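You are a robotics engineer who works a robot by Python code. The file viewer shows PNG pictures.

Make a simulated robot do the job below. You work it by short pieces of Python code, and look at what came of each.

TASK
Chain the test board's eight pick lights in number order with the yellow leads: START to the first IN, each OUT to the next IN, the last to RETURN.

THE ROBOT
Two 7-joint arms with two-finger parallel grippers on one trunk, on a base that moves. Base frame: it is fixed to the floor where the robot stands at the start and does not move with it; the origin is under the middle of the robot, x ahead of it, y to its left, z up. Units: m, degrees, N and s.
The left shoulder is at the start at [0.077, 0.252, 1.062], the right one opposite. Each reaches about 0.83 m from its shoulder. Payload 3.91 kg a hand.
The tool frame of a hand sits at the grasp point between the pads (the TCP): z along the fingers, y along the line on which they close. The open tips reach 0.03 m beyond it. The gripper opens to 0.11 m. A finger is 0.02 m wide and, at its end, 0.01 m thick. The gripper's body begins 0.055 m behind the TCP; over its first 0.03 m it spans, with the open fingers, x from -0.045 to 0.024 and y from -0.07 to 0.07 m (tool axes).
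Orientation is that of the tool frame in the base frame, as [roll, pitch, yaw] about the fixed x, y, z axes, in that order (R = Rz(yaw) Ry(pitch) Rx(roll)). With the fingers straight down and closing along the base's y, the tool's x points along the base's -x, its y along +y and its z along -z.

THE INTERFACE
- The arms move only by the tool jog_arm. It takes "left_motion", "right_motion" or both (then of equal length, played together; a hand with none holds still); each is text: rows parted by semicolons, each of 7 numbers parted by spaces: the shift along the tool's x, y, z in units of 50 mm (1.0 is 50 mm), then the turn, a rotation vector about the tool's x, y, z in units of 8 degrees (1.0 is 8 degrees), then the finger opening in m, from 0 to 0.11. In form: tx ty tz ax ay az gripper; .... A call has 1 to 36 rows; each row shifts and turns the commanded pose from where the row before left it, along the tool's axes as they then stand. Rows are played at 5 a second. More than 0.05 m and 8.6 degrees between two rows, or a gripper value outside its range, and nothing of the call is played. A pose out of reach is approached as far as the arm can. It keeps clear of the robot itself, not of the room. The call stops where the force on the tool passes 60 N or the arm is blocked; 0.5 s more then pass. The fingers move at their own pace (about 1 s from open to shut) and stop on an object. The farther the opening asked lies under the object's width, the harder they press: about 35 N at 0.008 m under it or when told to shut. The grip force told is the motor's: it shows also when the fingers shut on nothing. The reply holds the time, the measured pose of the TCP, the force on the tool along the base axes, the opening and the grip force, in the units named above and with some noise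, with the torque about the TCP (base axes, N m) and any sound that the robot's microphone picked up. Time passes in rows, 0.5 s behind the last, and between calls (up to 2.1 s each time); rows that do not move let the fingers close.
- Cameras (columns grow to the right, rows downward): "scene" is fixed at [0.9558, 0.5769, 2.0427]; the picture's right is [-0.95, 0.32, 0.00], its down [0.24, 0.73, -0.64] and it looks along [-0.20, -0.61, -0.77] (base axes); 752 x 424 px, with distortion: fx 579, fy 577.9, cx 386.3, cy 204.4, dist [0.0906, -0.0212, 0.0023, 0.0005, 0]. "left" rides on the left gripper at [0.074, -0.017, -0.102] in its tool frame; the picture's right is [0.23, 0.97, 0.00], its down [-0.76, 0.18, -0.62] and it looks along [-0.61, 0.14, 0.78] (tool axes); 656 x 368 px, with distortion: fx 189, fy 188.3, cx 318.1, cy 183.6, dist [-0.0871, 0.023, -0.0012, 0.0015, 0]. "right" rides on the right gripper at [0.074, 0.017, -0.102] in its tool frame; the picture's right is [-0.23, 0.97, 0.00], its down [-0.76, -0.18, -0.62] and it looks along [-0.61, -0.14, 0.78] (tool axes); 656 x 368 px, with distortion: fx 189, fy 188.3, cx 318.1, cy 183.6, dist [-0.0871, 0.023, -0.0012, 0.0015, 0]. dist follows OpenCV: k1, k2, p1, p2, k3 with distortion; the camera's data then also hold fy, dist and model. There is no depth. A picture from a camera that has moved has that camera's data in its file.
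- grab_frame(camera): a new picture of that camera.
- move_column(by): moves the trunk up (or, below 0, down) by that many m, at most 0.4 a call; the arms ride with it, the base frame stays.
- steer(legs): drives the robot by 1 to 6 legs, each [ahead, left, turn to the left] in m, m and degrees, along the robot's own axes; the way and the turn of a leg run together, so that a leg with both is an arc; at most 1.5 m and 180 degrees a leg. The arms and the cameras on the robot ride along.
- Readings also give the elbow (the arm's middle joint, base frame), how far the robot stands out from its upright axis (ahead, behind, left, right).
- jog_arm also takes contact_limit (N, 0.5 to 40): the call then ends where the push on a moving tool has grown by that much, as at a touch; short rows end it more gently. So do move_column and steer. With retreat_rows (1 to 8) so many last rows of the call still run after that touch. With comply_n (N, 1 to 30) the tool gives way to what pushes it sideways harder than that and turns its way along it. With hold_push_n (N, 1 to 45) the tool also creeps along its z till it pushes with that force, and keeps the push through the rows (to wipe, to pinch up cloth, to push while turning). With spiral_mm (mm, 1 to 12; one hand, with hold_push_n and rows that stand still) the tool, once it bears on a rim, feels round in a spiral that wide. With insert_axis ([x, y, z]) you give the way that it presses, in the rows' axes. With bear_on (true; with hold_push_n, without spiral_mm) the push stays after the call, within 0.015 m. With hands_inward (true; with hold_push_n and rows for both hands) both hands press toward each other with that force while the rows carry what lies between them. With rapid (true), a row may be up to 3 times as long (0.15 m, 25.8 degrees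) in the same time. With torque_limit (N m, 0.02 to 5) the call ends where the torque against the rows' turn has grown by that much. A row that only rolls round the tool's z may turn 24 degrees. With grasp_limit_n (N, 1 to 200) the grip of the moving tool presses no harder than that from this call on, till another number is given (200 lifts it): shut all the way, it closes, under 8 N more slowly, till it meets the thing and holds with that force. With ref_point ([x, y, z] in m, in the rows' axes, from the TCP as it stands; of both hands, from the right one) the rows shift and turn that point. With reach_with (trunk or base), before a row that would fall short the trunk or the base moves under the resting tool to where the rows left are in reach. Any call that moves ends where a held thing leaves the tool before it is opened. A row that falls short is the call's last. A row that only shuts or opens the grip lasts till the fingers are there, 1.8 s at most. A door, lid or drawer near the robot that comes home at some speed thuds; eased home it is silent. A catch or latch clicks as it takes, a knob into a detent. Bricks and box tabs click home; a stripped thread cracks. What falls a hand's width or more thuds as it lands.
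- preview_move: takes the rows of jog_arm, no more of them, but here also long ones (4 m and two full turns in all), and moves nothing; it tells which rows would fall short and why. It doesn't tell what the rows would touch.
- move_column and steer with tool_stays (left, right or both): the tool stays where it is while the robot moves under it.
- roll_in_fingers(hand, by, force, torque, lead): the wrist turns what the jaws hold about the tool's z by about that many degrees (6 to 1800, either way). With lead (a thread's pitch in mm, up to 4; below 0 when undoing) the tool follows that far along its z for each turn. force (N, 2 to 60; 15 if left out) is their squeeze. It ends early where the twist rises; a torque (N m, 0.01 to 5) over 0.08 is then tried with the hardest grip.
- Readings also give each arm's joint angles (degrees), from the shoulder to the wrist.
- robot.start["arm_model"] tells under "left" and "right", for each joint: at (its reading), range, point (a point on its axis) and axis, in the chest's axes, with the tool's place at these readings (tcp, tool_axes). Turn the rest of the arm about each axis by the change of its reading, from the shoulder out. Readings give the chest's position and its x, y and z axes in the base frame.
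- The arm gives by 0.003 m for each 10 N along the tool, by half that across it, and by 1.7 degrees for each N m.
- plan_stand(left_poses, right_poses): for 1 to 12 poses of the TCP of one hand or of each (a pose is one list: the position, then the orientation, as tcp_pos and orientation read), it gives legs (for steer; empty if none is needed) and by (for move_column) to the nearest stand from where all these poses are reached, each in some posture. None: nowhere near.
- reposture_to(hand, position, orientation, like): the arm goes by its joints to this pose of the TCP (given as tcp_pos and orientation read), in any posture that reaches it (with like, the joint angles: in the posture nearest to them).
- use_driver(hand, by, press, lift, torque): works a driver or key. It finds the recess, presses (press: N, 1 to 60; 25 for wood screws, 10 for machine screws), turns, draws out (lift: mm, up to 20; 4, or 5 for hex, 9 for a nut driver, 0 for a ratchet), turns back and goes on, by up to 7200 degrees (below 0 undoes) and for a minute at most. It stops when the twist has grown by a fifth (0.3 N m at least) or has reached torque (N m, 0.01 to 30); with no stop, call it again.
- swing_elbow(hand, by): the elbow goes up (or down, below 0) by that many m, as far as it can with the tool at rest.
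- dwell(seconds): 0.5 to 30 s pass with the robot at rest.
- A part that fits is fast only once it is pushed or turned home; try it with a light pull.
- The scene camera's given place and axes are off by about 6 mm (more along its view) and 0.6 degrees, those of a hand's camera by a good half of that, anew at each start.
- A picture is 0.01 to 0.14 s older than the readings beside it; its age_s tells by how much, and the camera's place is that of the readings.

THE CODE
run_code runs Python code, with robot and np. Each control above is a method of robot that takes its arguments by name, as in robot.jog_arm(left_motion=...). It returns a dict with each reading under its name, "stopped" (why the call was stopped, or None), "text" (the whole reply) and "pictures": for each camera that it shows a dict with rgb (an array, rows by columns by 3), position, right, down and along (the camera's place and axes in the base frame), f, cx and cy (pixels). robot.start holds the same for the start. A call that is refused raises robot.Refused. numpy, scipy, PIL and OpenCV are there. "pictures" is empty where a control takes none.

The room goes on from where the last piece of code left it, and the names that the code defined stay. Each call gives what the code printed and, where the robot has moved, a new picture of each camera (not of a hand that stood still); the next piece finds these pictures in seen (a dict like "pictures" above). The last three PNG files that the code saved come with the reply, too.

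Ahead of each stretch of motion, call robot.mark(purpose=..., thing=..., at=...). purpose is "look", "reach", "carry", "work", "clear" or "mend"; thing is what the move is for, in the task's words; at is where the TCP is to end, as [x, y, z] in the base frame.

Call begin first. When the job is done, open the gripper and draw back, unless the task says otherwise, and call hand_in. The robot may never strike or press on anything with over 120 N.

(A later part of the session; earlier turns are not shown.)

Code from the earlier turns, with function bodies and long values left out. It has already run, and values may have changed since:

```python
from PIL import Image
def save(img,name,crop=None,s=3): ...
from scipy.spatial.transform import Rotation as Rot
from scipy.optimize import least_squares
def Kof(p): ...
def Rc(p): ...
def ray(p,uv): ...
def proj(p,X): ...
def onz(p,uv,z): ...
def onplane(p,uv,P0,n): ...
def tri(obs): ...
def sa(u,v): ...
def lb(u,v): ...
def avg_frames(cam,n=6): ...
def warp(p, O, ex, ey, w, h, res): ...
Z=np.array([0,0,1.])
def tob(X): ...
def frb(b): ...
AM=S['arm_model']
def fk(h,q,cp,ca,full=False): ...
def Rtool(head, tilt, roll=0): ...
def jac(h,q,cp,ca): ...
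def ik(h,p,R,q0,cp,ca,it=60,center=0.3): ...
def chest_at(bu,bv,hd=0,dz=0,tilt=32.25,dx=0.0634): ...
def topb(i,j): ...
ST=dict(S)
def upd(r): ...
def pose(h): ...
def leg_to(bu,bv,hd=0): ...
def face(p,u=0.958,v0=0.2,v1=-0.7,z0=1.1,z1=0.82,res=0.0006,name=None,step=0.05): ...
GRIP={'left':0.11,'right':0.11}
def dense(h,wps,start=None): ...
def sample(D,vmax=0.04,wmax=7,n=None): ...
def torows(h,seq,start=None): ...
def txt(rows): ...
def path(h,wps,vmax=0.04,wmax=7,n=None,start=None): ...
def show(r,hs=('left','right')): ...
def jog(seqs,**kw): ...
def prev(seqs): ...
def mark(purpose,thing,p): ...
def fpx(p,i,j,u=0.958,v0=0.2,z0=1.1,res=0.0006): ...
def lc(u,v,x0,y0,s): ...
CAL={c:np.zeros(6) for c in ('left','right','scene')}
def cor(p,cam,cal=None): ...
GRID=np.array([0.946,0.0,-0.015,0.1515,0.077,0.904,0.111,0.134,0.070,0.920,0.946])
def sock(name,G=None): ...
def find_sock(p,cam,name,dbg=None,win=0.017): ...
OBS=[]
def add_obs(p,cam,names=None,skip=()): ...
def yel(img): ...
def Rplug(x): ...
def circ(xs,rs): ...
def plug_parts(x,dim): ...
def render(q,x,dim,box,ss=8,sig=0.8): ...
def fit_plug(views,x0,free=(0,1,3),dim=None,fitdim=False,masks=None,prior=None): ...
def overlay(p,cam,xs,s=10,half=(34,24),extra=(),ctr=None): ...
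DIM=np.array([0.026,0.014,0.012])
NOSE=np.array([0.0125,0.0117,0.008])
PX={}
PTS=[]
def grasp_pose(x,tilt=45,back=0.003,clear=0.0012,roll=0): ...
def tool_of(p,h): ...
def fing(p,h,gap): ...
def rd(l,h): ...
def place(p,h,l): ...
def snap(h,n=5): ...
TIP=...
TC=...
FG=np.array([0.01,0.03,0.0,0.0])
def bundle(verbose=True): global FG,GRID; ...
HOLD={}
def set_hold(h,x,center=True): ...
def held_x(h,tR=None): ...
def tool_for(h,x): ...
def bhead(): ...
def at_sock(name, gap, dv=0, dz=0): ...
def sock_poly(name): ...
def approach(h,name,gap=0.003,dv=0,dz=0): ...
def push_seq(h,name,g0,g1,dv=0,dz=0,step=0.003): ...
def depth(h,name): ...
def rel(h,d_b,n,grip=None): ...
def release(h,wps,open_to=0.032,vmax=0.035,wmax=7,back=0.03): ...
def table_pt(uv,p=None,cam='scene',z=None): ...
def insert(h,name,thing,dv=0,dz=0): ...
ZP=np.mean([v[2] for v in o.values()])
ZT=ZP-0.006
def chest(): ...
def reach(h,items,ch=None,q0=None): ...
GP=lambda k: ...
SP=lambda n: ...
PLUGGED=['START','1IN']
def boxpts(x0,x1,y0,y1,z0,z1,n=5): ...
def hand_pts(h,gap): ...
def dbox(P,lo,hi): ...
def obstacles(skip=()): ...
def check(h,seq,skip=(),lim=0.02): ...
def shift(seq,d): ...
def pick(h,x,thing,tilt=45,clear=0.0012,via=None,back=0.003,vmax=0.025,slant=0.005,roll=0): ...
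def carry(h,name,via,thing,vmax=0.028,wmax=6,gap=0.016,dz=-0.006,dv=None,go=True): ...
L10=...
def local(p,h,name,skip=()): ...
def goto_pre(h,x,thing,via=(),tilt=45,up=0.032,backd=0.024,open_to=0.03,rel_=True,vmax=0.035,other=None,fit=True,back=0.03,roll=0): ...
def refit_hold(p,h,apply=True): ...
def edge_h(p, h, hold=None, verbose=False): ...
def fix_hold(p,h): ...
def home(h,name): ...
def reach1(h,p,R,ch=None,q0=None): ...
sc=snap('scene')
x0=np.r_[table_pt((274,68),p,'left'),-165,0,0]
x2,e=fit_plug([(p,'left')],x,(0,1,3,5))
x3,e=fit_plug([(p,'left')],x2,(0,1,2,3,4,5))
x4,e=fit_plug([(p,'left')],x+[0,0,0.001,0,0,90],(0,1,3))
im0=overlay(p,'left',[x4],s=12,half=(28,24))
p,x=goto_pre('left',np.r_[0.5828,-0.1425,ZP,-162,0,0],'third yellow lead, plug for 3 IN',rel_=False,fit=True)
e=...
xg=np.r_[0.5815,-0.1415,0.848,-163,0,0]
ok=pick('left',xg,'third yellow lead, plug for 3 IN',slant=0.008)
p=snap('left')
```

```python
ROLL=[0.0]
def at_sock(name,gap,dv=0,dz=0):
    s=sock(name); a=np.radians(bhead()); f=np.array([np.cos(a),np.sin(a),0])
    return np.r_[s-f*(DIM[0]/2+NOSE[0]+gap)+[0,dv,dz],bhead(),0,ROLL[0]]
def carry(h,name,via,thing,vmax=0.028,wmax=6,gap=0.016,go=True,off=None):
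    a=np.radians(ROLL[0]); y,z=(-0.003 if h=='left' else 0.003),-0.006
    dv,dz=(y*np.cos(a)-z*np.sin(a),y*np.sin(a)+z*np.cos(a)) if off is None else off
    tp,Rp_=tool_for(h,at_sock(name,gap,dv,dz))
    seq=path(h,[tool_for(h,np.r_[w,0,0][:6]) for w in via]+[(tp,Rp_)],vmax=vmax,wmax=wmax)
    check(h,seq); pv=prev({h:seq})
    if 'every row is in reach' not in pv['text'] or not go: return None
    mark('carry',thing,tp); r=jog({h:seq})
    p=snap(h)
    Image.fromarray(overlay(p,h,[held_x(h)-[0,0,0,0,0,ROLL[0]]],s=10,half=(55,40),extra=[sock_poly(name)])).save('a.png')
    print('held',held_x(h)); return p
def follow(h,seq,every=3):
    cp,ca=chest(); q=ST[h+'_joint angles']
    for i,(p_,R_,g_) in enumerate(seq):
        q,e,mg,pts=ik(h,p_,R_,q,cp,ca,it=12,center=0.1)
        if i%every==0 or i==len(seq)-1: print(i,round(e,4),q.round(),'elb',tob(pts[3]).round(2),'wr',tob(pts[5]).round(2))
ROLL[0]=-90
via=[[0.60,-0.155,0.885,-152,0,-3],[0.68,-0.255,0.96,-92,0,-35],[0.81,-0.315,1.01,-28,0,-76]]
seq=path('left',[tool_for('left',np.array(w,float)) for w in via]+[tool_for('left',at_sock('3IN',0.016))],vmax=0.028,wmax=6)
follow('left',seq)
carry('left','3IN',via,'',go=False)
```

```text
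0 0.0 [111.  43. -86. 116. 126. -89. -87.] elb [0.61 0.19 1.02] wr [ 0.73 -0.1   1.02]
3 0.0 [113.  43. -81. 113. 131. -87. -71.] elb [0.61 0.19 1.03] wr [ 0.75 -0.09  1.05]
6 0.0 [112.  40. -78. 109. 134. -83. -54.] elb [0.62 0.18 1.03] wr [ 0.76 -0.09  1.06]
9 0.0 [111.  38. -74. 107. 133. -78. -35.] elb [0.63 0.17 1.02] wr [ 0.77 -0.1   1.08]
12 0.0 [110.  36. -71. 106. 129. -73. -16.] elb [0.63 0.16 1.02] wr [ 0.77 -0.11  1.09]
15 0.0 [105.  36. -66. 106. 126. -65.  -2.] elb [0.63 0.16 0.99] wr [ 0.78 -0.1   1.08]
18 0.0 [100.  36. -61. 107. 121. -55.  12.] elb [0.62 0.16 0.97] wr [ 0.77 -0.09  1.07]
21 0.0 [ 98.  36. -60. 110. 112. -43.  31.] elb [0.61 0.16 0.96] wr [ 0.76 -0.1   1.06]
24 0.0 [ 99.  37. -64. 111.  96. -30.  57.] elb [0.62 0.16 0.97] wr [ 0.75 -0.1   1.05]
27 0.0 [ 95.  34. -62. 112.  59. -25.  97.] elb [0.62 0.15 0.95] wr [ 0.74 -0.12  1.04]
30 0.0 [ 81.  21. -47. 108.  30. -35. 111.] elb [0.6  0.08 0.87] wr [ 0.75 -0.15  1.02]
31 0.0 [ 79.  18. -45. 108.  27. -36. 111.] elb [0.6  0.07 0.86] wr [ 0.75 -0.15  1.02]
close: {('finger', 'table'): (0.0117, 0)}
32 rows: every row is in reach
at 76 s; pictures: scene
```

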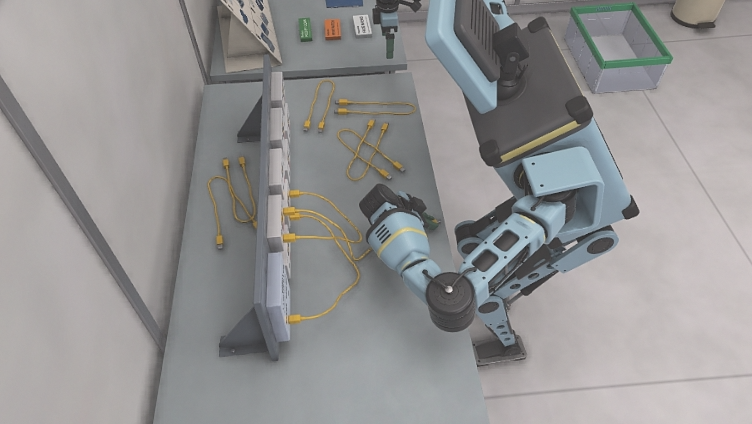

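```python
def ik_elbow(h,p,R,q0,ez,ch=None):
    cp,ca=chest() if ch is None else ch; rg=np.array(AM[h]['range'])
    def res(q):
        pos,Rt,J,pts=jac(h,q,cp,ca); return np.r_[(p-pos)*10,2*Rot.from_matrix(R@Rt.T).as_rotvec(),(pts[3][2]-ez)*0.5]
    s=least_squares(res,np.clip(q0,rg[:,0]+1,rg[:,1]-1),bounds=(rg[:,0],rg[:,1]),x_scale=30); return s.x,np.abs(s.fun[:6]).max()
def jpath(h,qa,qb,n=10,held=True):
    cp,ca=chest(); seq=[]
    for s in np.linspace(0,1,n+1):
        q=np.array(qa)*(1-s)+np.array(qb)*s; pos,Rt,J,pts=jac(h,q,cp,ca); seq.append((pos,Rt,GRIP[h]))
        print('%.1f'%s,'plug' if held else 'tcp',(held_x(h,(pos,Rt)) if held else tob(pos)).round(3),'elb',tob(pts[3]).round(2),'wr',tob(pts[5]).round(2))
    check(h,seq,lim=0.04)
tp,Rp_=tool_for('left',at_sock('3IN',0.03,-0.006,0.003))
for ez in (1.0,1.05,1.1):
    qb,e=ik_elbow('left',tp,Rp_,[100,30,-70,105,10,-25,130],ez); print(ez,qb.round(),e)
qb,e=ik_elbow('left',tp,Rp_,[100,30,-70,105,10,-25,130],1.02)
pa,Ra=tool_for('left',np.array([0.63,-0.2,0.92,-125,0,-15.]))
qa,e,mg,pts=reach1('left',pa,Ra); print(qa.round())
jpath('left',qa,qb)
```

```text
1.0 [109.  32. -82. 110.  -3. -32. 171.] 6.340694636008948e-10
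1.05 [109.  32. -83. 110.  -3. -32. 172.] 0.0025500490615515594
1.1 [109.  32. -83. 110.  -3. -32. 172.] 0.005174342628011755
[104.  39. -67. 112. 125. -87. -44.]
0.0 plug [   0.63   -0.2     0.92 -125.      0.    -15.  ] elb [0.62 0.17 0.99] wr [ 0.75 -0.1   1.07]
0.1 plug [   0.672   -0.214    0.894 -103.556   10.017  -18.461] elb [0.62 0.16 0.99] wr [ 0.75 -0.11  1.07]
0.2 plug [  0.717  -0.224   0.877 -81.228  15.491 -17.69 ] elb [0.62 0.16 0.99] wr [ 0.75 -0.11  1.06]
0.3 plug [  0.763  -0.233   0.871 -59.45   15.419 -16.38 ] elb [0.63 0.16 1.  ] wr [ 0.75 -0.12  1.06]
0.4 plug [  0.806  -0.24    0.876 -40.278  11.097 -18.098] elb [0.63 0.15 1.  ] wr [ 0.75 -0.13  1.05]
0.5 plug [  0.843  -0.248   0.89  -24.499   5.118 -24.407] elb [0.63 0.15 1.  ] wr [ 0.75 -0.13  1.05]
0.6 plug [  0.873  -0.257   0.912 -12.018  -0.113 -34.974] elb [0.63 0.15 1.  ] wr [ 0.74 -0.14  1.04]
0.7 plug [  0.892  -0.269   0.939  -2.955  -3.16  -48.44 ] elb [0.64 0.14 1.  ] wr [ 0.74 -0.14  1.03]
0.8 plug [  0.901  -0.283   0.969   2.154  -3.737 -63.064] elb [0.64 0.14 1.  ] wr [ 0.74 -0.15  1.03]
0.9 plug [  0.899  -0.3     0.996   2.895  -2.416 -77.276] elb [0.64 0.14 1.  ] wr [ 0.74 -0.16  1.02]
1.0 plug [  0.887  -0.318   1.019  -0.539   0.012 -89.974] elb [0.64 0.13 1.  ] wr [ 0.74 -0.16  1.02]
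close: {('finger', 'table'): (0.0195, 3), ('finger', '1OUT'): (0.0187, 6), ('finger', 'mods'): (0.0317, 8)}
at 76 s; pictures: none, as the robot has not moved
```

```python
via=[[0.60,-0.155,0.885,-152,0,-3],[0.66,-0.235,0.95,-108,0,-25],[0.735,-0.29,1.0,-66,0,-52]]
seq=path('left',[tool_for('left',np.array(w,float)) for w in via],vmax=0.03,wmax=7)
tp,Rp_=tool_for('left',at_sock('3IN',0.02,-0.006,0.003))
mark('carry','third yellow lead, plug to 3 IN',tp)
r=jog({'left':seq})
qb,e=ik_elbow('left',tp,Rp_,[100,30,-70,105,10,-25,130],0.965); print(qb.round(),e)
jpath('left',ST['left_joint angles'],qb,6)
```

```text
t 80.0 stopped: None
left tcp_b [ 0.7455 -0.2666  1.0131] head -66.2 tilt 58.5 roll -52.1 F_b [-0.   0.1 -0.1] T_b [ 0.01  0.01 -0.04] gap 0.0128 grip 35.2 q [122.9, 38.1, -86.5, 103.0, 141.7, -48.2, 3.1] elb [0.632 0.162 1.075]
left joints allow a turn about the tool's z of: [190.0, -180.0]
[100.  30. -72. 108.   5. -30. 156.] 4.241051954068098e-13
0.0 plug [  0.736  -0.289   1.001 -65.803  -0.257 -52.114] elb [0.63 0.16 1.07] wr [ 0.79 -0.1   1.1 ]
0.2 plug [  0.772  -0.292   0.96  -51.406   8.389 -49.886] elb [0.63 0.16 1.06] wr [ 0.78 -0.11  1.08]
0.3 plug [  0.812  -0.295   0.939 -35.547  10.546 -49.182] elb [0.64 0.15 1.04] wr [ 0.78 -0.12  1.07]
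0.5 plug [  0.85   -0.3     0.939 -21.265   8.386 -53.006] elb [0.64 0.14 1.02] wr [ 0.77 -0.13  1.05]
0.7 plug [  0.879  -0.306   0.956 -10.243   4.896 -62.102] elb [0.64 0.14 1.  ] wr [ 0.76 -0.14  1.04]
0.8 plug [  0.896  -0.312   0.984  -3.205   2.    -75.151] elb [0.64 0.13 0.98] wr [ 0.76 -0.15  1.03]
1.0 plug [  0.897  -0.319   1.019  -0.536   0.    -90.   ] elb [0.64 0.12 0.96] wr [ 0.75 -0.16  1.02]
close: {('finger', 'mods'): (0.036, 6)}
at 80 s; pictures: scene, left
```

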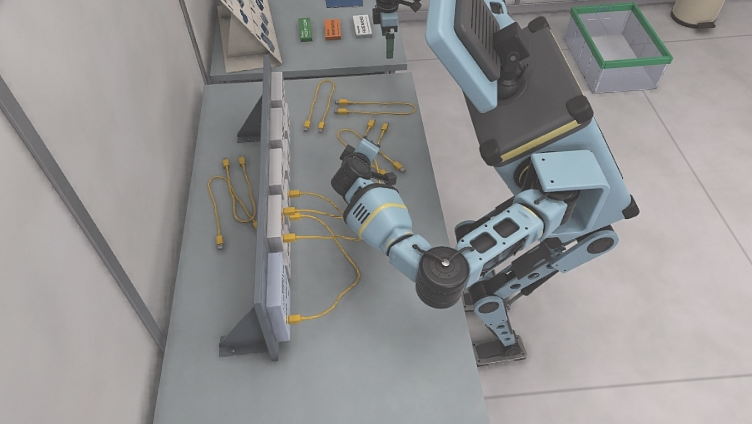

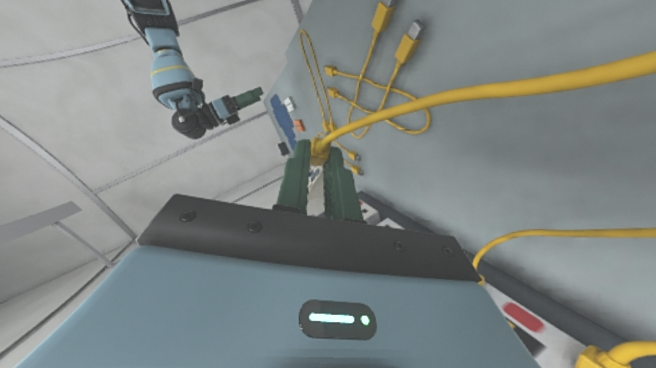

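```python
for ez in (1.09,1.12,1.15):
    qb,e=ik_elbow('left',tp,Rp_,[130,30,-100,105,155,35,25],ez); print(ez,qb.round(),e)
qb,e=ik_elbow('left',tp,Rp_,[130,30,-100,105,155,35,25],1.125)
jpath('left',ST['left_joint angles'],qb,6)
```

```text
1.09 [ 128.   30. -106.  108.  160.   34.   25.] 5.171418848703979e-12
1.12 [ 134.   28. -113.  108.  156.   36.   35.] 1.1718559456141975e-09
1.15 [ 140.   25. -121.  108.  152.   39.   45.] 9.171513548622556e-10
0.0 plug [  0.736  -0.289   1.001 -65.803  -0.257 -52.114] elb [0.63 0.16 1.07] wr [ 0.79 -0.1   1.1 ]
0.2 plug [  0.759  -0.318   1.007 -55.053  -1.923 -58.374] elb [0.64 0.16 1.08] wr [ 0.78 -0.12  1.08]
0.3 plug [  0.786  -0.338   1.011 -44.114  -2.548 -64.943] elb [0.64 0.15 1.09] wr [ 0.77 -0.13  1.07]
0.5 plug [  0.814  -0.349   1.014 -33.106  -2.343 -71.506] elb [0.64 0.14 1.1 ] wr [ 0.77 -0.14  1.06]
0.7 plug [  0.844  -0.349   1.016 -22.129  -1.621 -77.874] elb [0.65 0.13 1.11] wr [ 0.76 -0.15  1.04]
0.8 plug [  0.872  -0.339   1.017 -11.252  -0.729 -84.007] elb [0.65 0.12 1.12] wr [ 0.75 -0.16  1.03]
1.0 plug [  0.897  -0.319   1.019  -0.536  -0.    -90.   ] elb [0.65 0.11 1.12] wr [ 0.75 -0.16  1.02]
close: {('finger', 'mods'): (0.036, 6)}
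at 80 s; pictures: none, as the robot has not moved
```

```python
def repost(h,p,R,like):
    r=upd(robot.reposture_to(hand=h,position=[float(x) for x in p],orientation=[float(x) for x in Rot.from_matrix(R).as_euler('xyz',degrees=True)],like=[float(x) for x in like])); show(r,[h]); return r
r=repost('left',tp,Rp_,qb)
p=snap('left'); print(held_x('left'))
Image.fromarray(overlay(p,'left',[held_x('left')-[0,0,0,0,0,ROLL[0]]],s=10,half=(55,40),extra=[sock_poly('3IN')])).save('a.png')
dv,dz=local(p,'left','3IN')
sc=snap('scene'); Image.fromarray(overlay(sc,'scene',[held_x('left')-[0,0,0,0,0,ROLL[0]]],s=16,half=(30,22))).save('b.png')
```

```text
t 82.8 stopped: None
left tcp_b [ 0.8801 -0.2962  1.0171] head -109.3 tilt 90.4 roll -89.8 F_b [ 0.6 -0.5 -0.7] T_b [0.01 0.03 0.  ] gap 0.0127 grip 35.4 q [133.9, 28.3, -112.9, 108.1, 155.7, 36.1, 34.5] elb [0.651 0.116 1.114]
[  0.8966  -0.3179   1.0172  -0.5998  -0.2118 -90.0718]
[('3OUT', [-0.4, -0.4]), ('4IN', [-0.3, -0.2]), ('4OUT', [-0.4, 0.0]), ('5IN', [-0.3, -0.2]), ('6IN', [-0.4, -0.5]), ('6OUT', [-0.5, -0.4])] -> [-0.28 -0.38]
at 83 s; pictures: scene, left, a.png, b.png
```

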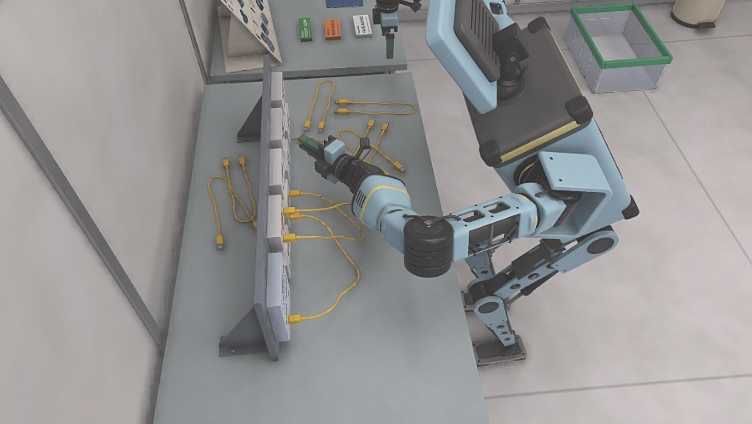

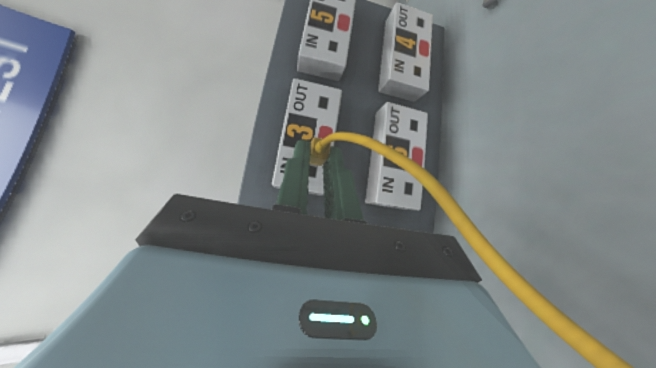

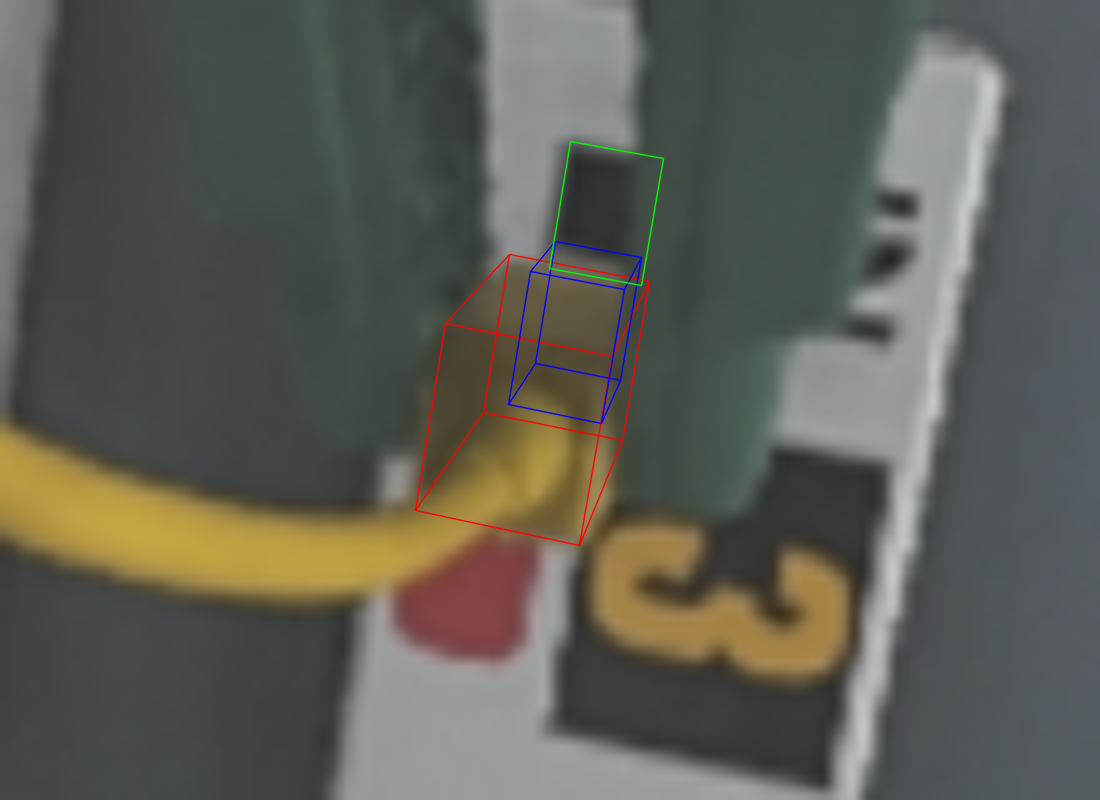

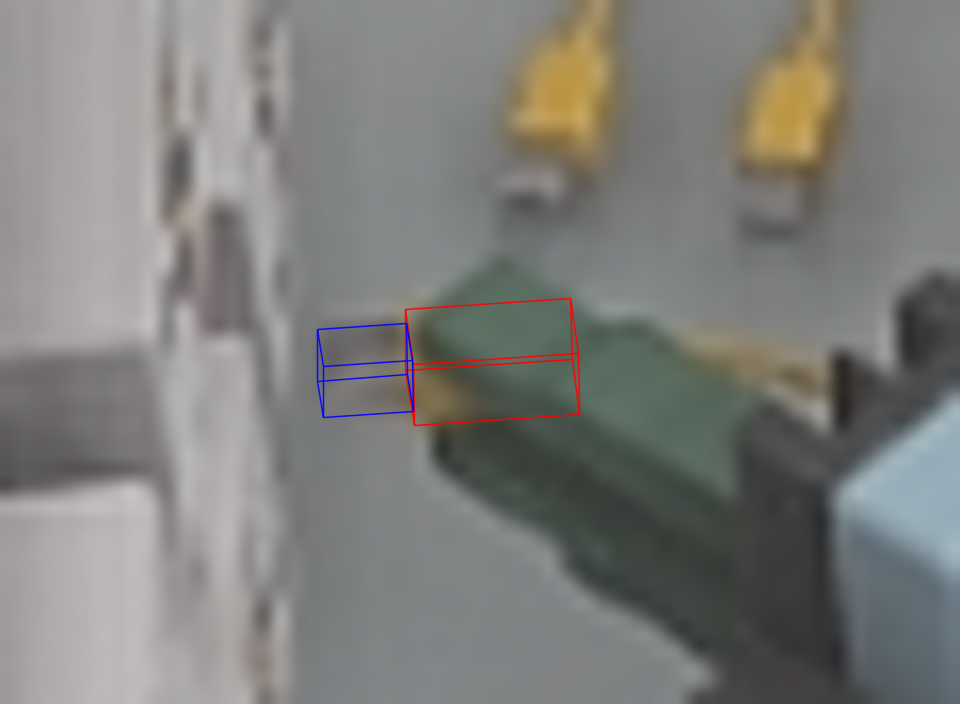

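```python
DIM0=DIM.copy(); DIM=np.array([0.026,0.0125,0.0135]); e=edge_h(p,'left'); DIM=DIM0.copy(); print(e*1000)
c,Rp=HOLD['left']; HOLD['left']=(c+Rp[:,2]*np.clip(e.mean(),-0.0008,0.0008),Rp)
ok=insert('left','3IN','third yellow lead, plug into 3 IN',dv,dz); print(ok)
if ok: PLUGGED.append('3IN')
```

```text
[ 0.1 -0. ]
t 84.5 stopped: None
left tcp_b [ 0.9048 -0.2916  1.0168] head 62.3 tilt -89.1 roll -89.7 F_b [-2.3  1.7 -1.4] T_b [0.06 0.03 0.01] gap 0.0127 grip 35.2 q [132.2, 28.1, -111.4, 102.8, 153.8, 31.2, 36.1] elb [0.653 0.114 1.111]
left joints allow a turn about the tool's z of: [250.0, -150.0]
nose tip from socket (in, left, up) mm [ 4.3 -0.6  0.9] angles [ -0.8   0.3 -89.9]
nose tip from socket (in, left, up) mm [ 4.3 -0.6  0.9] angles [ -0.8   0.3 -89.9]
t 85.7 stopped: None
left tcp_b [ 0.9144 -0.2916  1.0164] head 61.9 tilt -89.1 roll -89.7 F_b [-12.6   4.6   0.3] T_b [ 0.   -0.01 -0.13] gap 0.0127 grip 34.3 q [130.9, 27.7, -110.1, 99.8, 151.9, 28.3, 37.1] elb [0.656 0.112 1.099]
left joints allow a turn about the tool's z of: [250.0, -150.0]
heard: snap
nose tip from socket (in, left, up) mm [13.7 -0.9  0.5] angles [ -1.2   0.3 -89.9]
t 86.4 stopped: None
left tcp_b [ 0.914  -0.2919  1.0164] head 70.8 tilt -89.6 roll -89.8 F_b [0.7 1.3 0.3] T_b [-0.01 -0.01 -0.03] gap 0.0127 grip 35.2 q [131.3, 27.7, -110.5, 100.6, 152.9, 29.7, 36.5] elb [0.658 0.112 1.106]
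left joints allow a turn about the tool's z of: [250.0, -150.0]
nose tip from socket (in, left, up) mm [13.7 -0.7  0.6] angles [ -0.5   0.2 -89.9]
False
at 86 s; pictures: scene, left
```

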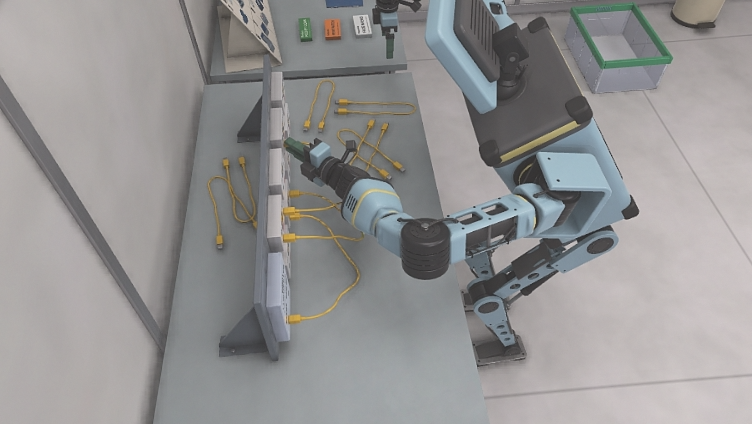

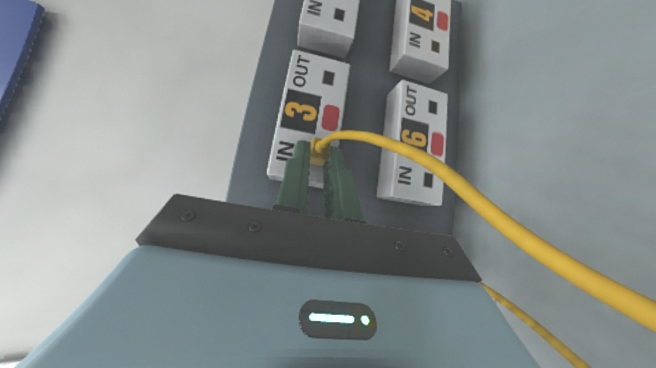

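```python
PLUGGED.append('3IN')
p_,R_=pose('left'); pa=p_-0.05*R_[:,2]+0.02*Z
qa,e,mg,pts=reach1('left',pa,R_); print(qa.round())
park=(frb([0.66,0.06,1.03]),Rtool(-45,45))
qp,e=ik_elbow('left',*park,[115,75,-80,120,110,-60,-10],1.08); print(qp.round(),e)
jpath('left',qa,qp,8,held=False)
mid=(frb([0.78,-0.70,0.985]),Rtool(58,45))
qm,e=ik_elbow('right',*mid,[95,55,-55,95,100,-70,-30],1.04); print(qm.round(),e)
jpath('right',ST['right_joint angles'],qm,8,held=False)
```

```text
[ 138.   35. -115.  112.  154.   33.   37.]
[120. 101. -66. 137. 112. -60.  -8.] 1.2490009027033011e-15
0.0 tcp [ 0.879 -0.256  1.037] elb [0.63 0.15 1.13] wr [ 0.75 -0.12  1.04]
0.1 tcp [ 0.857 -0.233  1.056] elb [0.61 0.19 1.12] wr [ 0.74 -0.08  1.06]
0.2 tcp [ 0.832 -0.203  1.072] elb [0.58 0.22 1.11] wr [ 0.73 -0.04  1.07]
0.4 tcp [ 0.805 -0.169  1.081] elb [0.54 0.25 1.09] wr [ 0.72 -0.    1.09]
0.5 tcp [ 0.777 -0.13   1.081] elb [0.5  0.28 1.09] wr [0.7  0.04 1.11]
0.6 tcp [ 0.749 -0.089  1.074] elb [0.46 0.3  1.08] wr [0.67 0.08 1.12]
0.8 tcp [ 0.721 -0.043  1.061] elb [0.41 0.31 1.08] wr [0.64 0.11 1.14]
0.9 tcp [0.692 0.006 1.045] elb [0.36 0.32 1.08] wr [0.6  0.14 1.15]
1.0 tcp [0.66 0.06 1.03] elb [0.31 0.31 1.08] wr [0.57 0.16 1.16]
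close: {('finger', 'mods'): (0.0372, 0), ('finger', '3IN'): (0.0243, 0)}
[ 76.  82. -30.  98. 118. -73. -46.] 8.350209412810727e-11
0.0 tcp [ 0.625 -0.777  0.992] elb [ 0.33 -0.85  1.12] wr [ 0.62 -0.78  1.18]
0.1 tcp [ 0.674 -0.682  1.02 ] elb [ 0.34 -0.85  1.11] wr [ 0.63 -0.78  1.18]
0.2 tcp [ 0.723 -0.631  1.098] elb [ 0.35 -0.85  1.1 ] wr [ 0.65 -0.79  1.17]
0.4 tcp [ 0.774 -0.646  1.177] elb [ 0.36 -0.85  1.09] wr [ 0.66 -0.79  1.16]
0.5 tcp [ 0.825 -0.709  1.21 ] elb [ 0.37 -0.85  1.08] wr [ 0.67 -0.8   1.16]
0.6 tcp [ 0.863 -0.774  1.175] elb [ 0.38 -0.85  1.07] wr [ 0.68 -0.8   1.15]
0.8 tcp [ 0.872 -0.796  1.095] elb [ 0.39 -0.85  1.06] wr [ 0.69 -0.81  1.14]
0.9 tcp [ 0.843 -0.762  1.017] elb [ 0.4  -0.85  1.05] wr [ 0.7  -0.81  1.13]
1.0 tcp [ 0.78  -0.7    0.985] elb [ 0.41 -0.85  1.04] wr [ 0.71 -0.81  1.12]
close: {}
at 86 s; pictures: none, as the robot has not moved
```

```python
r=jog({'left':rel('left',[-0.002,0,0],1)}); d=depth('left','3IN')
if d[0]>0.012:
    p_,R_=pose('left')
    seq=release('left',[(p_-0.055*R_[:,2]+0.02*Z,R_)],open_to=0.03)
    park=(frb([0.72,0.07,1.06]),Rtool(-30,45))
    mark('clear','third yellow lead',park[0]); r=jog({'left':seq})
    qp,e=ik_elbow('left',*park,[120,80,-70,120,100,-65,10],1.09); print(qp.round(),e)
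    repost('left',*park,qp)
    ROLL[0]=0
    mid=(frb([0.80,-0.70,1.02]),Rtool(55,45))
    qm,e=ik_elbow('right',*mid,[80,80,-35,95,115,-70,-40],1.06); print(qm.round(),e)
    mark('reach','fourth yellow lead, plug for 4 IN',grasp_pose(PX['G1'])[0])
    repost('right',*mid,qm)
    R2=snap('right'); save(R2['rgb'][::-1,::-1],'a.png',None,2.2)
```

```text
t 86.8 stopped: None
left tcp_b [ 0.915  -0.2926  1.0165] head 44.5 tilt 0.0 roll -89.8 F_b [ 5.8 -1.2 -0.8] T_b [-0.01 -0.02  0.08] gap 0.0127 grip 34.8 q [131.5, 27.6, -110.7, 100.9, 153.4, 30.4, 36.2] elb [0.653 0.111 1.108]
left joints allow a turn about the tool's z of: [250.0, -150.0]
nose tip from socket (in, left, up) mm [14.8 -1.2  0.8] angles [ -0.2   0.1 -89.9]
t 89.1 stopped: None
left tcp_b [ 0.8723 -0.2522  1.0356] head 44.0 tilt -0.0 roll -89.8 F_b [-1.1  0.3 -0.5] T_b [-0.01  0.01 -0.03] gap 0.0298 grip 0.0 q [136.3, 36.4, -112.5, 113.2, 156.5, 32.1, 33.3] elb [0.634 0.156 1.127]
left joints allow a turn about the tool's z of: [240.0, -150.0]
[ 170.   90. -111.  130.   98.  -66.   14.] 0.00014932137832976422
t 92.3 stopped: None
left tcp_b [0.7205 0.0713 1.0595] head -30.1 tilt 45.0 roll -0.0 F_b [-0.   0.6 -0.1] T_b [ 0.01  0.   -0.03] gap 0.0298 grip 0.0 q [152.0, 89.7, -92.9, 130.2, 97.9, -66.3, 13.9] elb [0.377 0.314 1.08 ]
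[108.  81. -59.  94. 119. -74. -42.] 3.132494263979879e-11
t 98.3 stopped: None
right tcp_b [ 0.7996 -0.6988  1.0204] head 54.8 tilt 45.3 roll 0.1 F_b [-0.2 -0.5 -0.7] T_b [-0.02 -0.    0.01] gap 0.1099 grip 0.0 q [100.2, 80.0, -49.8, 94.5, 117.3, -74.4, -41.2] elb [ 0.433 -0.845  1.056]
at 98 s; pictures: scene, right, left, a.png
```

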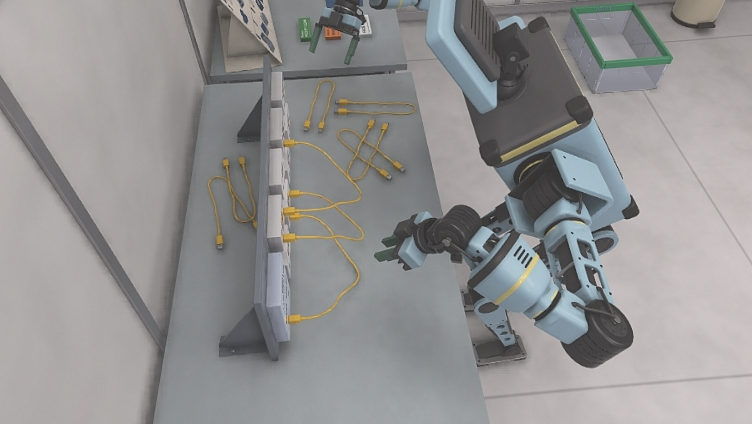

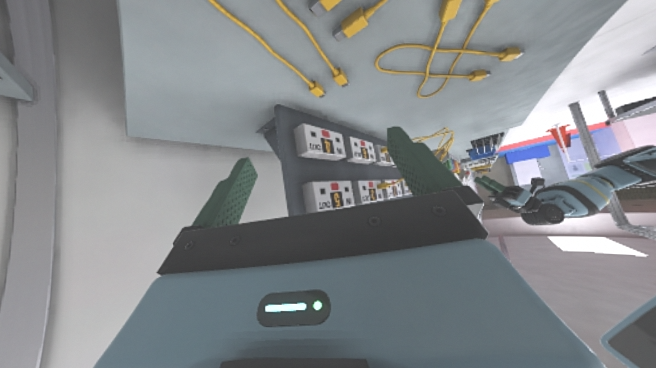

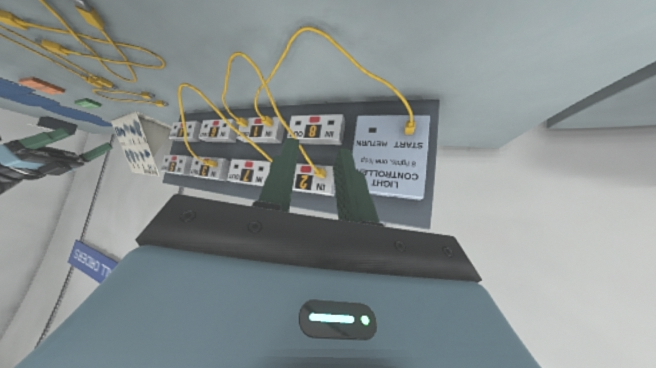

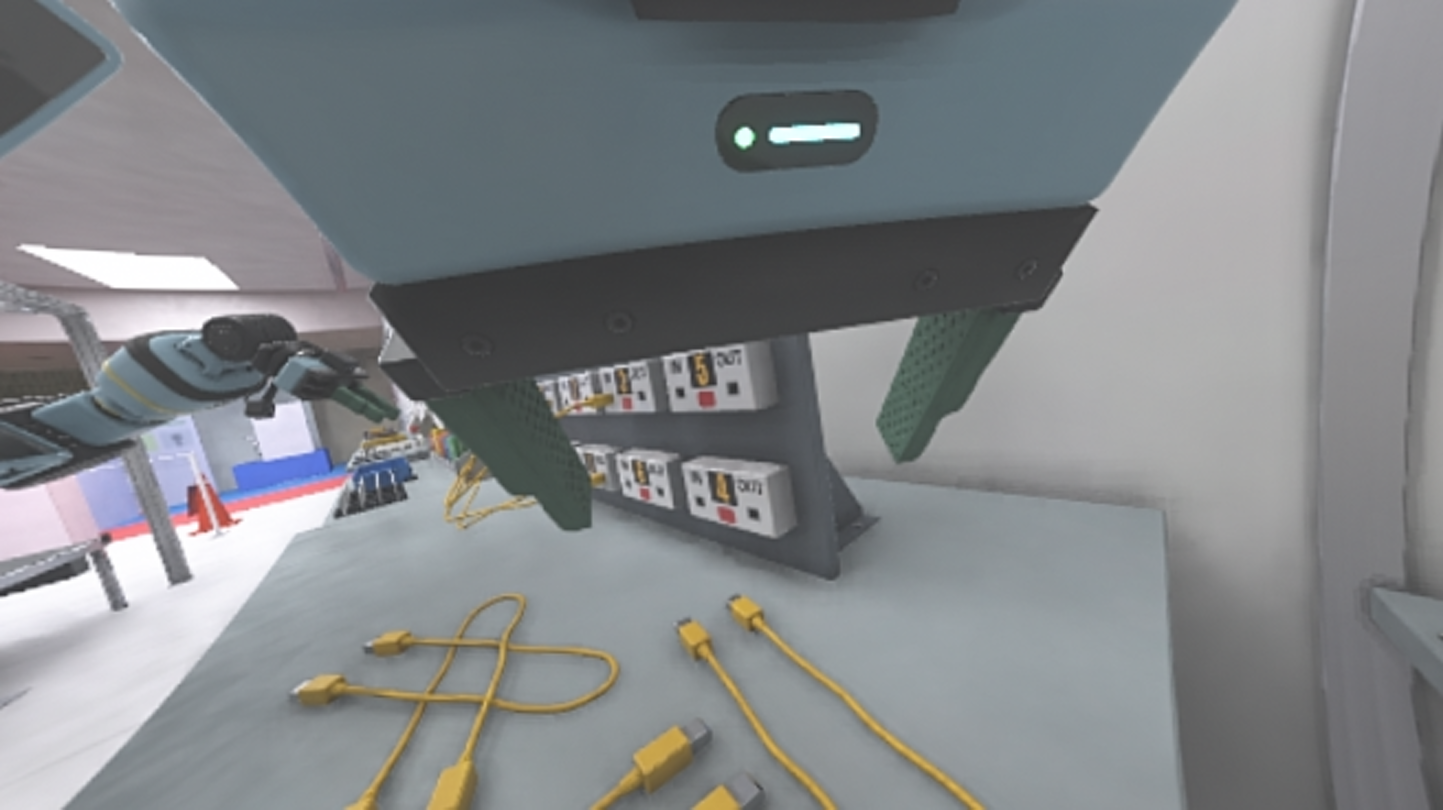

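```python
import inspect
def bundle(verbose=True):
    global GRID,FG
    keys=sorted({k for _,_,k,_ in PTS}); X0=[tri([(cor(p,c),uv) for p,c,kk,uv in PTS if kk==k])[0] for k in keys]
    cams=['left','right','scene']
    pics=list({id(o[0]):o[0] for o in OBS+PTS}.values()); pi={id(p):i for i,p in enumerate(pics)}
    def unpack(x): return x[:11],{c:x[11+6*i:17+6*i] for i,c in enumerate(cams)},x[33:33+3*len(keys)].reshape(-1,3),x[33+3*len(keys):].reshape(-1,6),x[29:33]
    def res(x,raw=False):
        G,C,X,D,F=unpack(x); r=[]; cache={}
        def cp_(p,c):
            if id(p) not in cache: cache[id(p)]=cor(p,c,C[c]+D[pi[id(p)]])
            return cache[id(p)]
        for p,c,n,uv in OBS: r+=list((proj(cp_(p,c),frb(sock(n,G)))-uv)/0.2)
        for p,c,k,uv in PTS: r+=list((proj(cp_(p,c),X[keys.index(k)])-uv)/0.45)
        for h,sy,sx,uv in TIP: r+=list((proj(cor(TC[h],h,C[h]),[sx*F[0]+F[3],sy*(0.055+F[2]),F[1]])-uv)/0.3)
        if raw: return np.array(r)
        for c in cams:
            s=np.array([.002]*3+[.004]*3) if c!='scene' else np.array([.004,.004,.008,.007,.007,.007])
            r+=list(C[c]/s)
        r+=list((D/np.array([.0006]*3+[.0025]*3)).ravel())
        r+=list((F-[0.01,0.03,0,0])/[0.001,0.0006,0.001,0.0004])
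        r.append((G[10]-G[0])/0.001)
        if len(keys): r+=list((X[:,2]-X[:,2].mean())/0.0005)
        return np.array(r)
    x0=np.r_[GRID,np.concatenate([CAL[c] for c in cams]),FG,np.ravel(X0),np.zeros(6*len(pics))]
    s=least_squares(res,x0,loss='soft_l1',f_scale=2,x_scale=0.001,max_nfev=15)
    G,C,X,D,FG=unpack(s.x); GRID=G.copy()
    for c in cams: CAL[c]=C[c].copy()
    sd=np.sqrt(np.diag(np.linalg.inv(s.jac.T@s.jac)))
    if verbose:
        print('grid',G,'\n sd',sd[:11],'finger',FG); 
        for i,c in enumerate(cams): print(c,C[c],'sd',sd[11+6*i:17+6*i])
        print('rms',np.sqrt(np.mean(res(s.x,True)**2)),'max D',np.abs(D).max(0))
    return dict(zip(keys,tob(X))) if len(keys) else {}
print(add_obs(R2,'right',['4IN','4OUT','5IN','5OUT','6IN','6OUT','3OUT'])[0])
print(add_obs(p,'left',['3OUT','4IN','4OUT','5IN','6IN','6OUT'])[0])
print(add_obs(L10,'left',['4IN','5IN','6IN','6OUT','8IN','8OUT'])[0])
sc2=snap('scene')
for k in ('G0','G1','F0','D0','D1'):
    x,e=fit_plug([(R2,'right')],PX[k]); xs_,es=fit_plug([(sc2,'scene')],PX[k]); print(k,x,round(e,3),xs_[:4],PX[k][:4])
    PTS.append((R2,'right',k+'b',proj(cor(R2,'right'),frb(x[:3])))); PTS.append((sc2,'scene',k+'b',proj(cor(sc2,'scene'),frb(xs_[:3])))); PX[k]=x
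o=bundle(); ZP=np.mean([v[2] for v in o.values()]); ZT=ZP-0.0062; print(ZP)
```

```text
['4IN', '4OUT', '5IN', '5OUT', '6IN', '6OUT', '3OUT']
['3OUT', '4IN', '4OUT', '5IN', '6IN', '6OUT']
['4IN', '5IN', '6IN', '6OUT', '8IN', '8OUT']
G0 [ 0.8548 -0.5526  0.847  75.343   0.      0.    ] 0.126 [ 0.8531 -0.5555  0.847  74.7141] [ 0.8532 -0.5546  0.847  74.6556]
G1 [ 0.8979 -0.5628  0.847  75.2938  0.      0.    ] 0.115 [ 0.8956 -0.565   0.847  75.2925] [ 0.8958 -0.5648  0.847  74.9904]
F0 [ 0.7863 -0.6126  0.847  -5.556   0.      0.    ] 0.161 [ 0.7859 -0.6153  0.847  -8.6744] [ 0.7851 -0.6151  0.847  -9.1649]
D0 [  0.647   -0.3583   0.847  124.5047   0.       0.    ] 0.158 [  0.6448  -0.3635   0.847  127.5286] [  0.6451  -0.3625   0.847  128.1759]
D1 [  0.6896  -0.3313   0.847  128.5403   0.       0.    ] 0.129 [  0.687   -0.3375   0.847  129.3647] [  0.6877  -0.3374   0.847  133.1506]
grid [ 0.9469  0.0092 -0.0135  0.1498  0.0759  0.9057  0.1099  0.1356  0.0716  0.9217  0.9468] 
 sd [0.0005 0.0011 0.0004 0.0002 0.0001 0.0004 0.0001 0.0005 0.0004 0.0004 0.0006] finger [0.0097 0.0299 0.0008 0.0001]
left [ 0.0008 -0.0002  0.0003 -0.0046  0.0005  0.0031] sd [0.0002 0.0004 0.0005 0.0011 0.0011 0.0009]
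right [ 0.0012  0.001  -0.0016 -0.0047  0.0032 -0.0046] sd [0.0004 0.0005 0.0007 0.0023 0.002  0.0015]
scene [ 0.0006  0.0024 -0.0022 -0.0032  0.0053  0.0041] sd [0.0035 0.0034 0.0038 0.0027 0.0028 0.003 ]
rms 0.31238064765990375 max D [0.0007 0.0007 0.0012 0.0022 0.0023 0.0011]
0.8471848336090847
at 98 s; pictures: none, as the robot has not moved
```

```python
for k in ('G0','G1','F0','D0','D1'): PX[k][:3]=o[k+'b']
for k in PX: PX[k][2]=ZP
p,x=goto_pre('right',PX['G1'],'fourth yellow lead, plug for 4 IN',rel_=False)
print(PX['G1'])
if p: Image.fromarray(overlay(p,'right',[x],s=8,half=(80,55),extra=fing(p,'right',ST['right_finger_gap']+0.0016))).save('a.png')
```

```text
close: {('finger', 'table'): (0.0012, 5)}
7 rows: every row is in reach
t 99.9 stopped: None
right tcp_b [ 0.8851 -0.6061  0.902 ] head 75.5 tilt 44.7 roll 0.3 F_b [-0.6 -0.   0.3] T_b [-0.01  0.01  0.  ] gap 0.0299 grip 0.1 q [100.5, 56.0, -59.9, 74.5, 114.7, -76.5, -63.1] elb [ 0.55  -0.781  1.001]
right joints allow a turn about the tool's z of: [240.0, -110.0]
fit [ 0.8961 -0.5644  0.8472 75.9505  0.      0.    ] 0.14 roll -5.1 0.139
[ 0.8957 -0.564   0.8472 75.2938  0.      0.    ]
at 100 s; pictures: scene, right, a.png
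```

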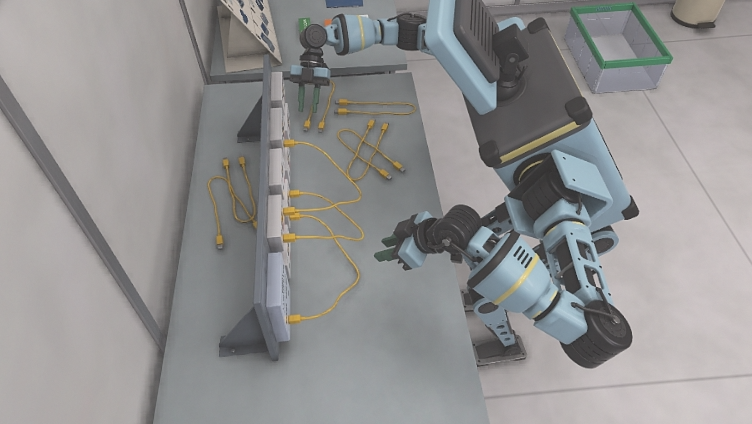

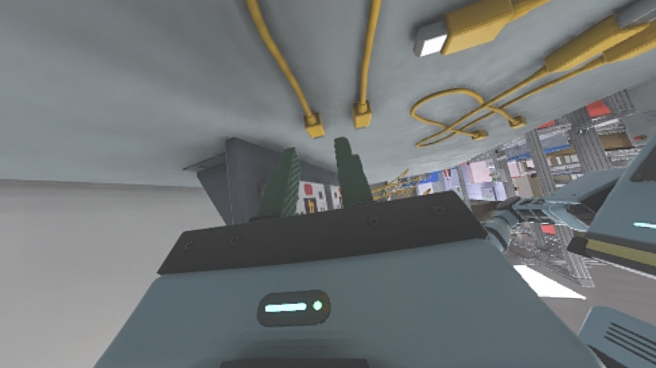

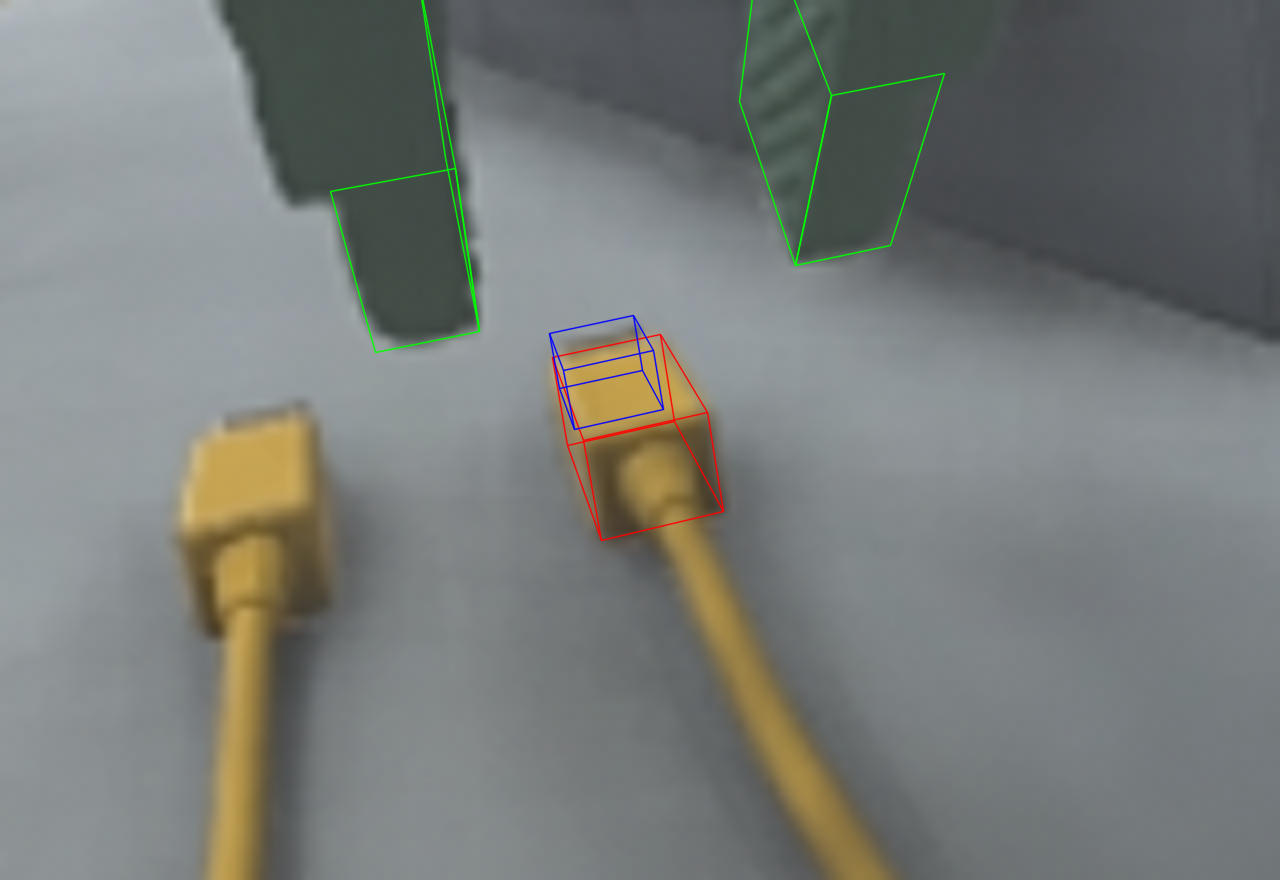

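```python
x[3]=75
if pick('right',x,'fourth yellow lead, plug for 4 IN',slant=0.008):
    p=carry('right','4IN',[[0.889,-0.556,0.868,64],[0.882,-0.49,0.895,22]],'fourth yellow lead, plug to 4 IN')
    if p: dv,dz=local(p,'right','4IN'); print(edge_h(p,'right')*1000)
```

```text
t 101.8 stopped: None
right tcp_b [ 0.8907 -0.5801  0.8686] head 75.1 tilt 44.7 roll -0.2 F_b [-0.5 -0.5  0.9] T_b [ 0.02 -0.01  0.01] gap 0.0137 grip 34.7 q [97.3, 53.7, -60.4, 75.7, 112.4, -71.5, -62.4] elb [ 0.554 -0.778  0.989]
right joints allow a turn about the tool's z of: [240.0, -110.0]
hold [0.0033 0.     0.0269] axis angle 45.2992761593977
close: {('finger', 'table'): (0.0062, 0)}
14 rows: every row is in reach
t 105.0 stopped: None
right tcp_b [ 0.8836 -0.4601  0.9226] head -0.4 tilt 45.0 roll 0.4 F_b [0.7 0.2 0.1] T_b [-0.01 -0.03 -0.01] gap 0.0137 grip 34.8 q [104.9, 42.6, -70.0, 113.0, 40.4, -83.3, 65.6] elb [ 0.604 -0.728  0.997]
right joints allow a turn about the tool's z of: [180.0, -280.0]
held [ 0.9002 -0.4601  0.9013 -0.4483 -0.3004  0.3536]
[('4OUT', [-0.0, -0.8]), ('6IN', [0.2, -1.2]), ('6OUT', [0.1, -1.0]), ('7OUT', [0.9, -1.1])] -> [ 0.01 -0.87]
[-1.1 -1.9]
at 105 s; pictures: scene, right, a.png
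```

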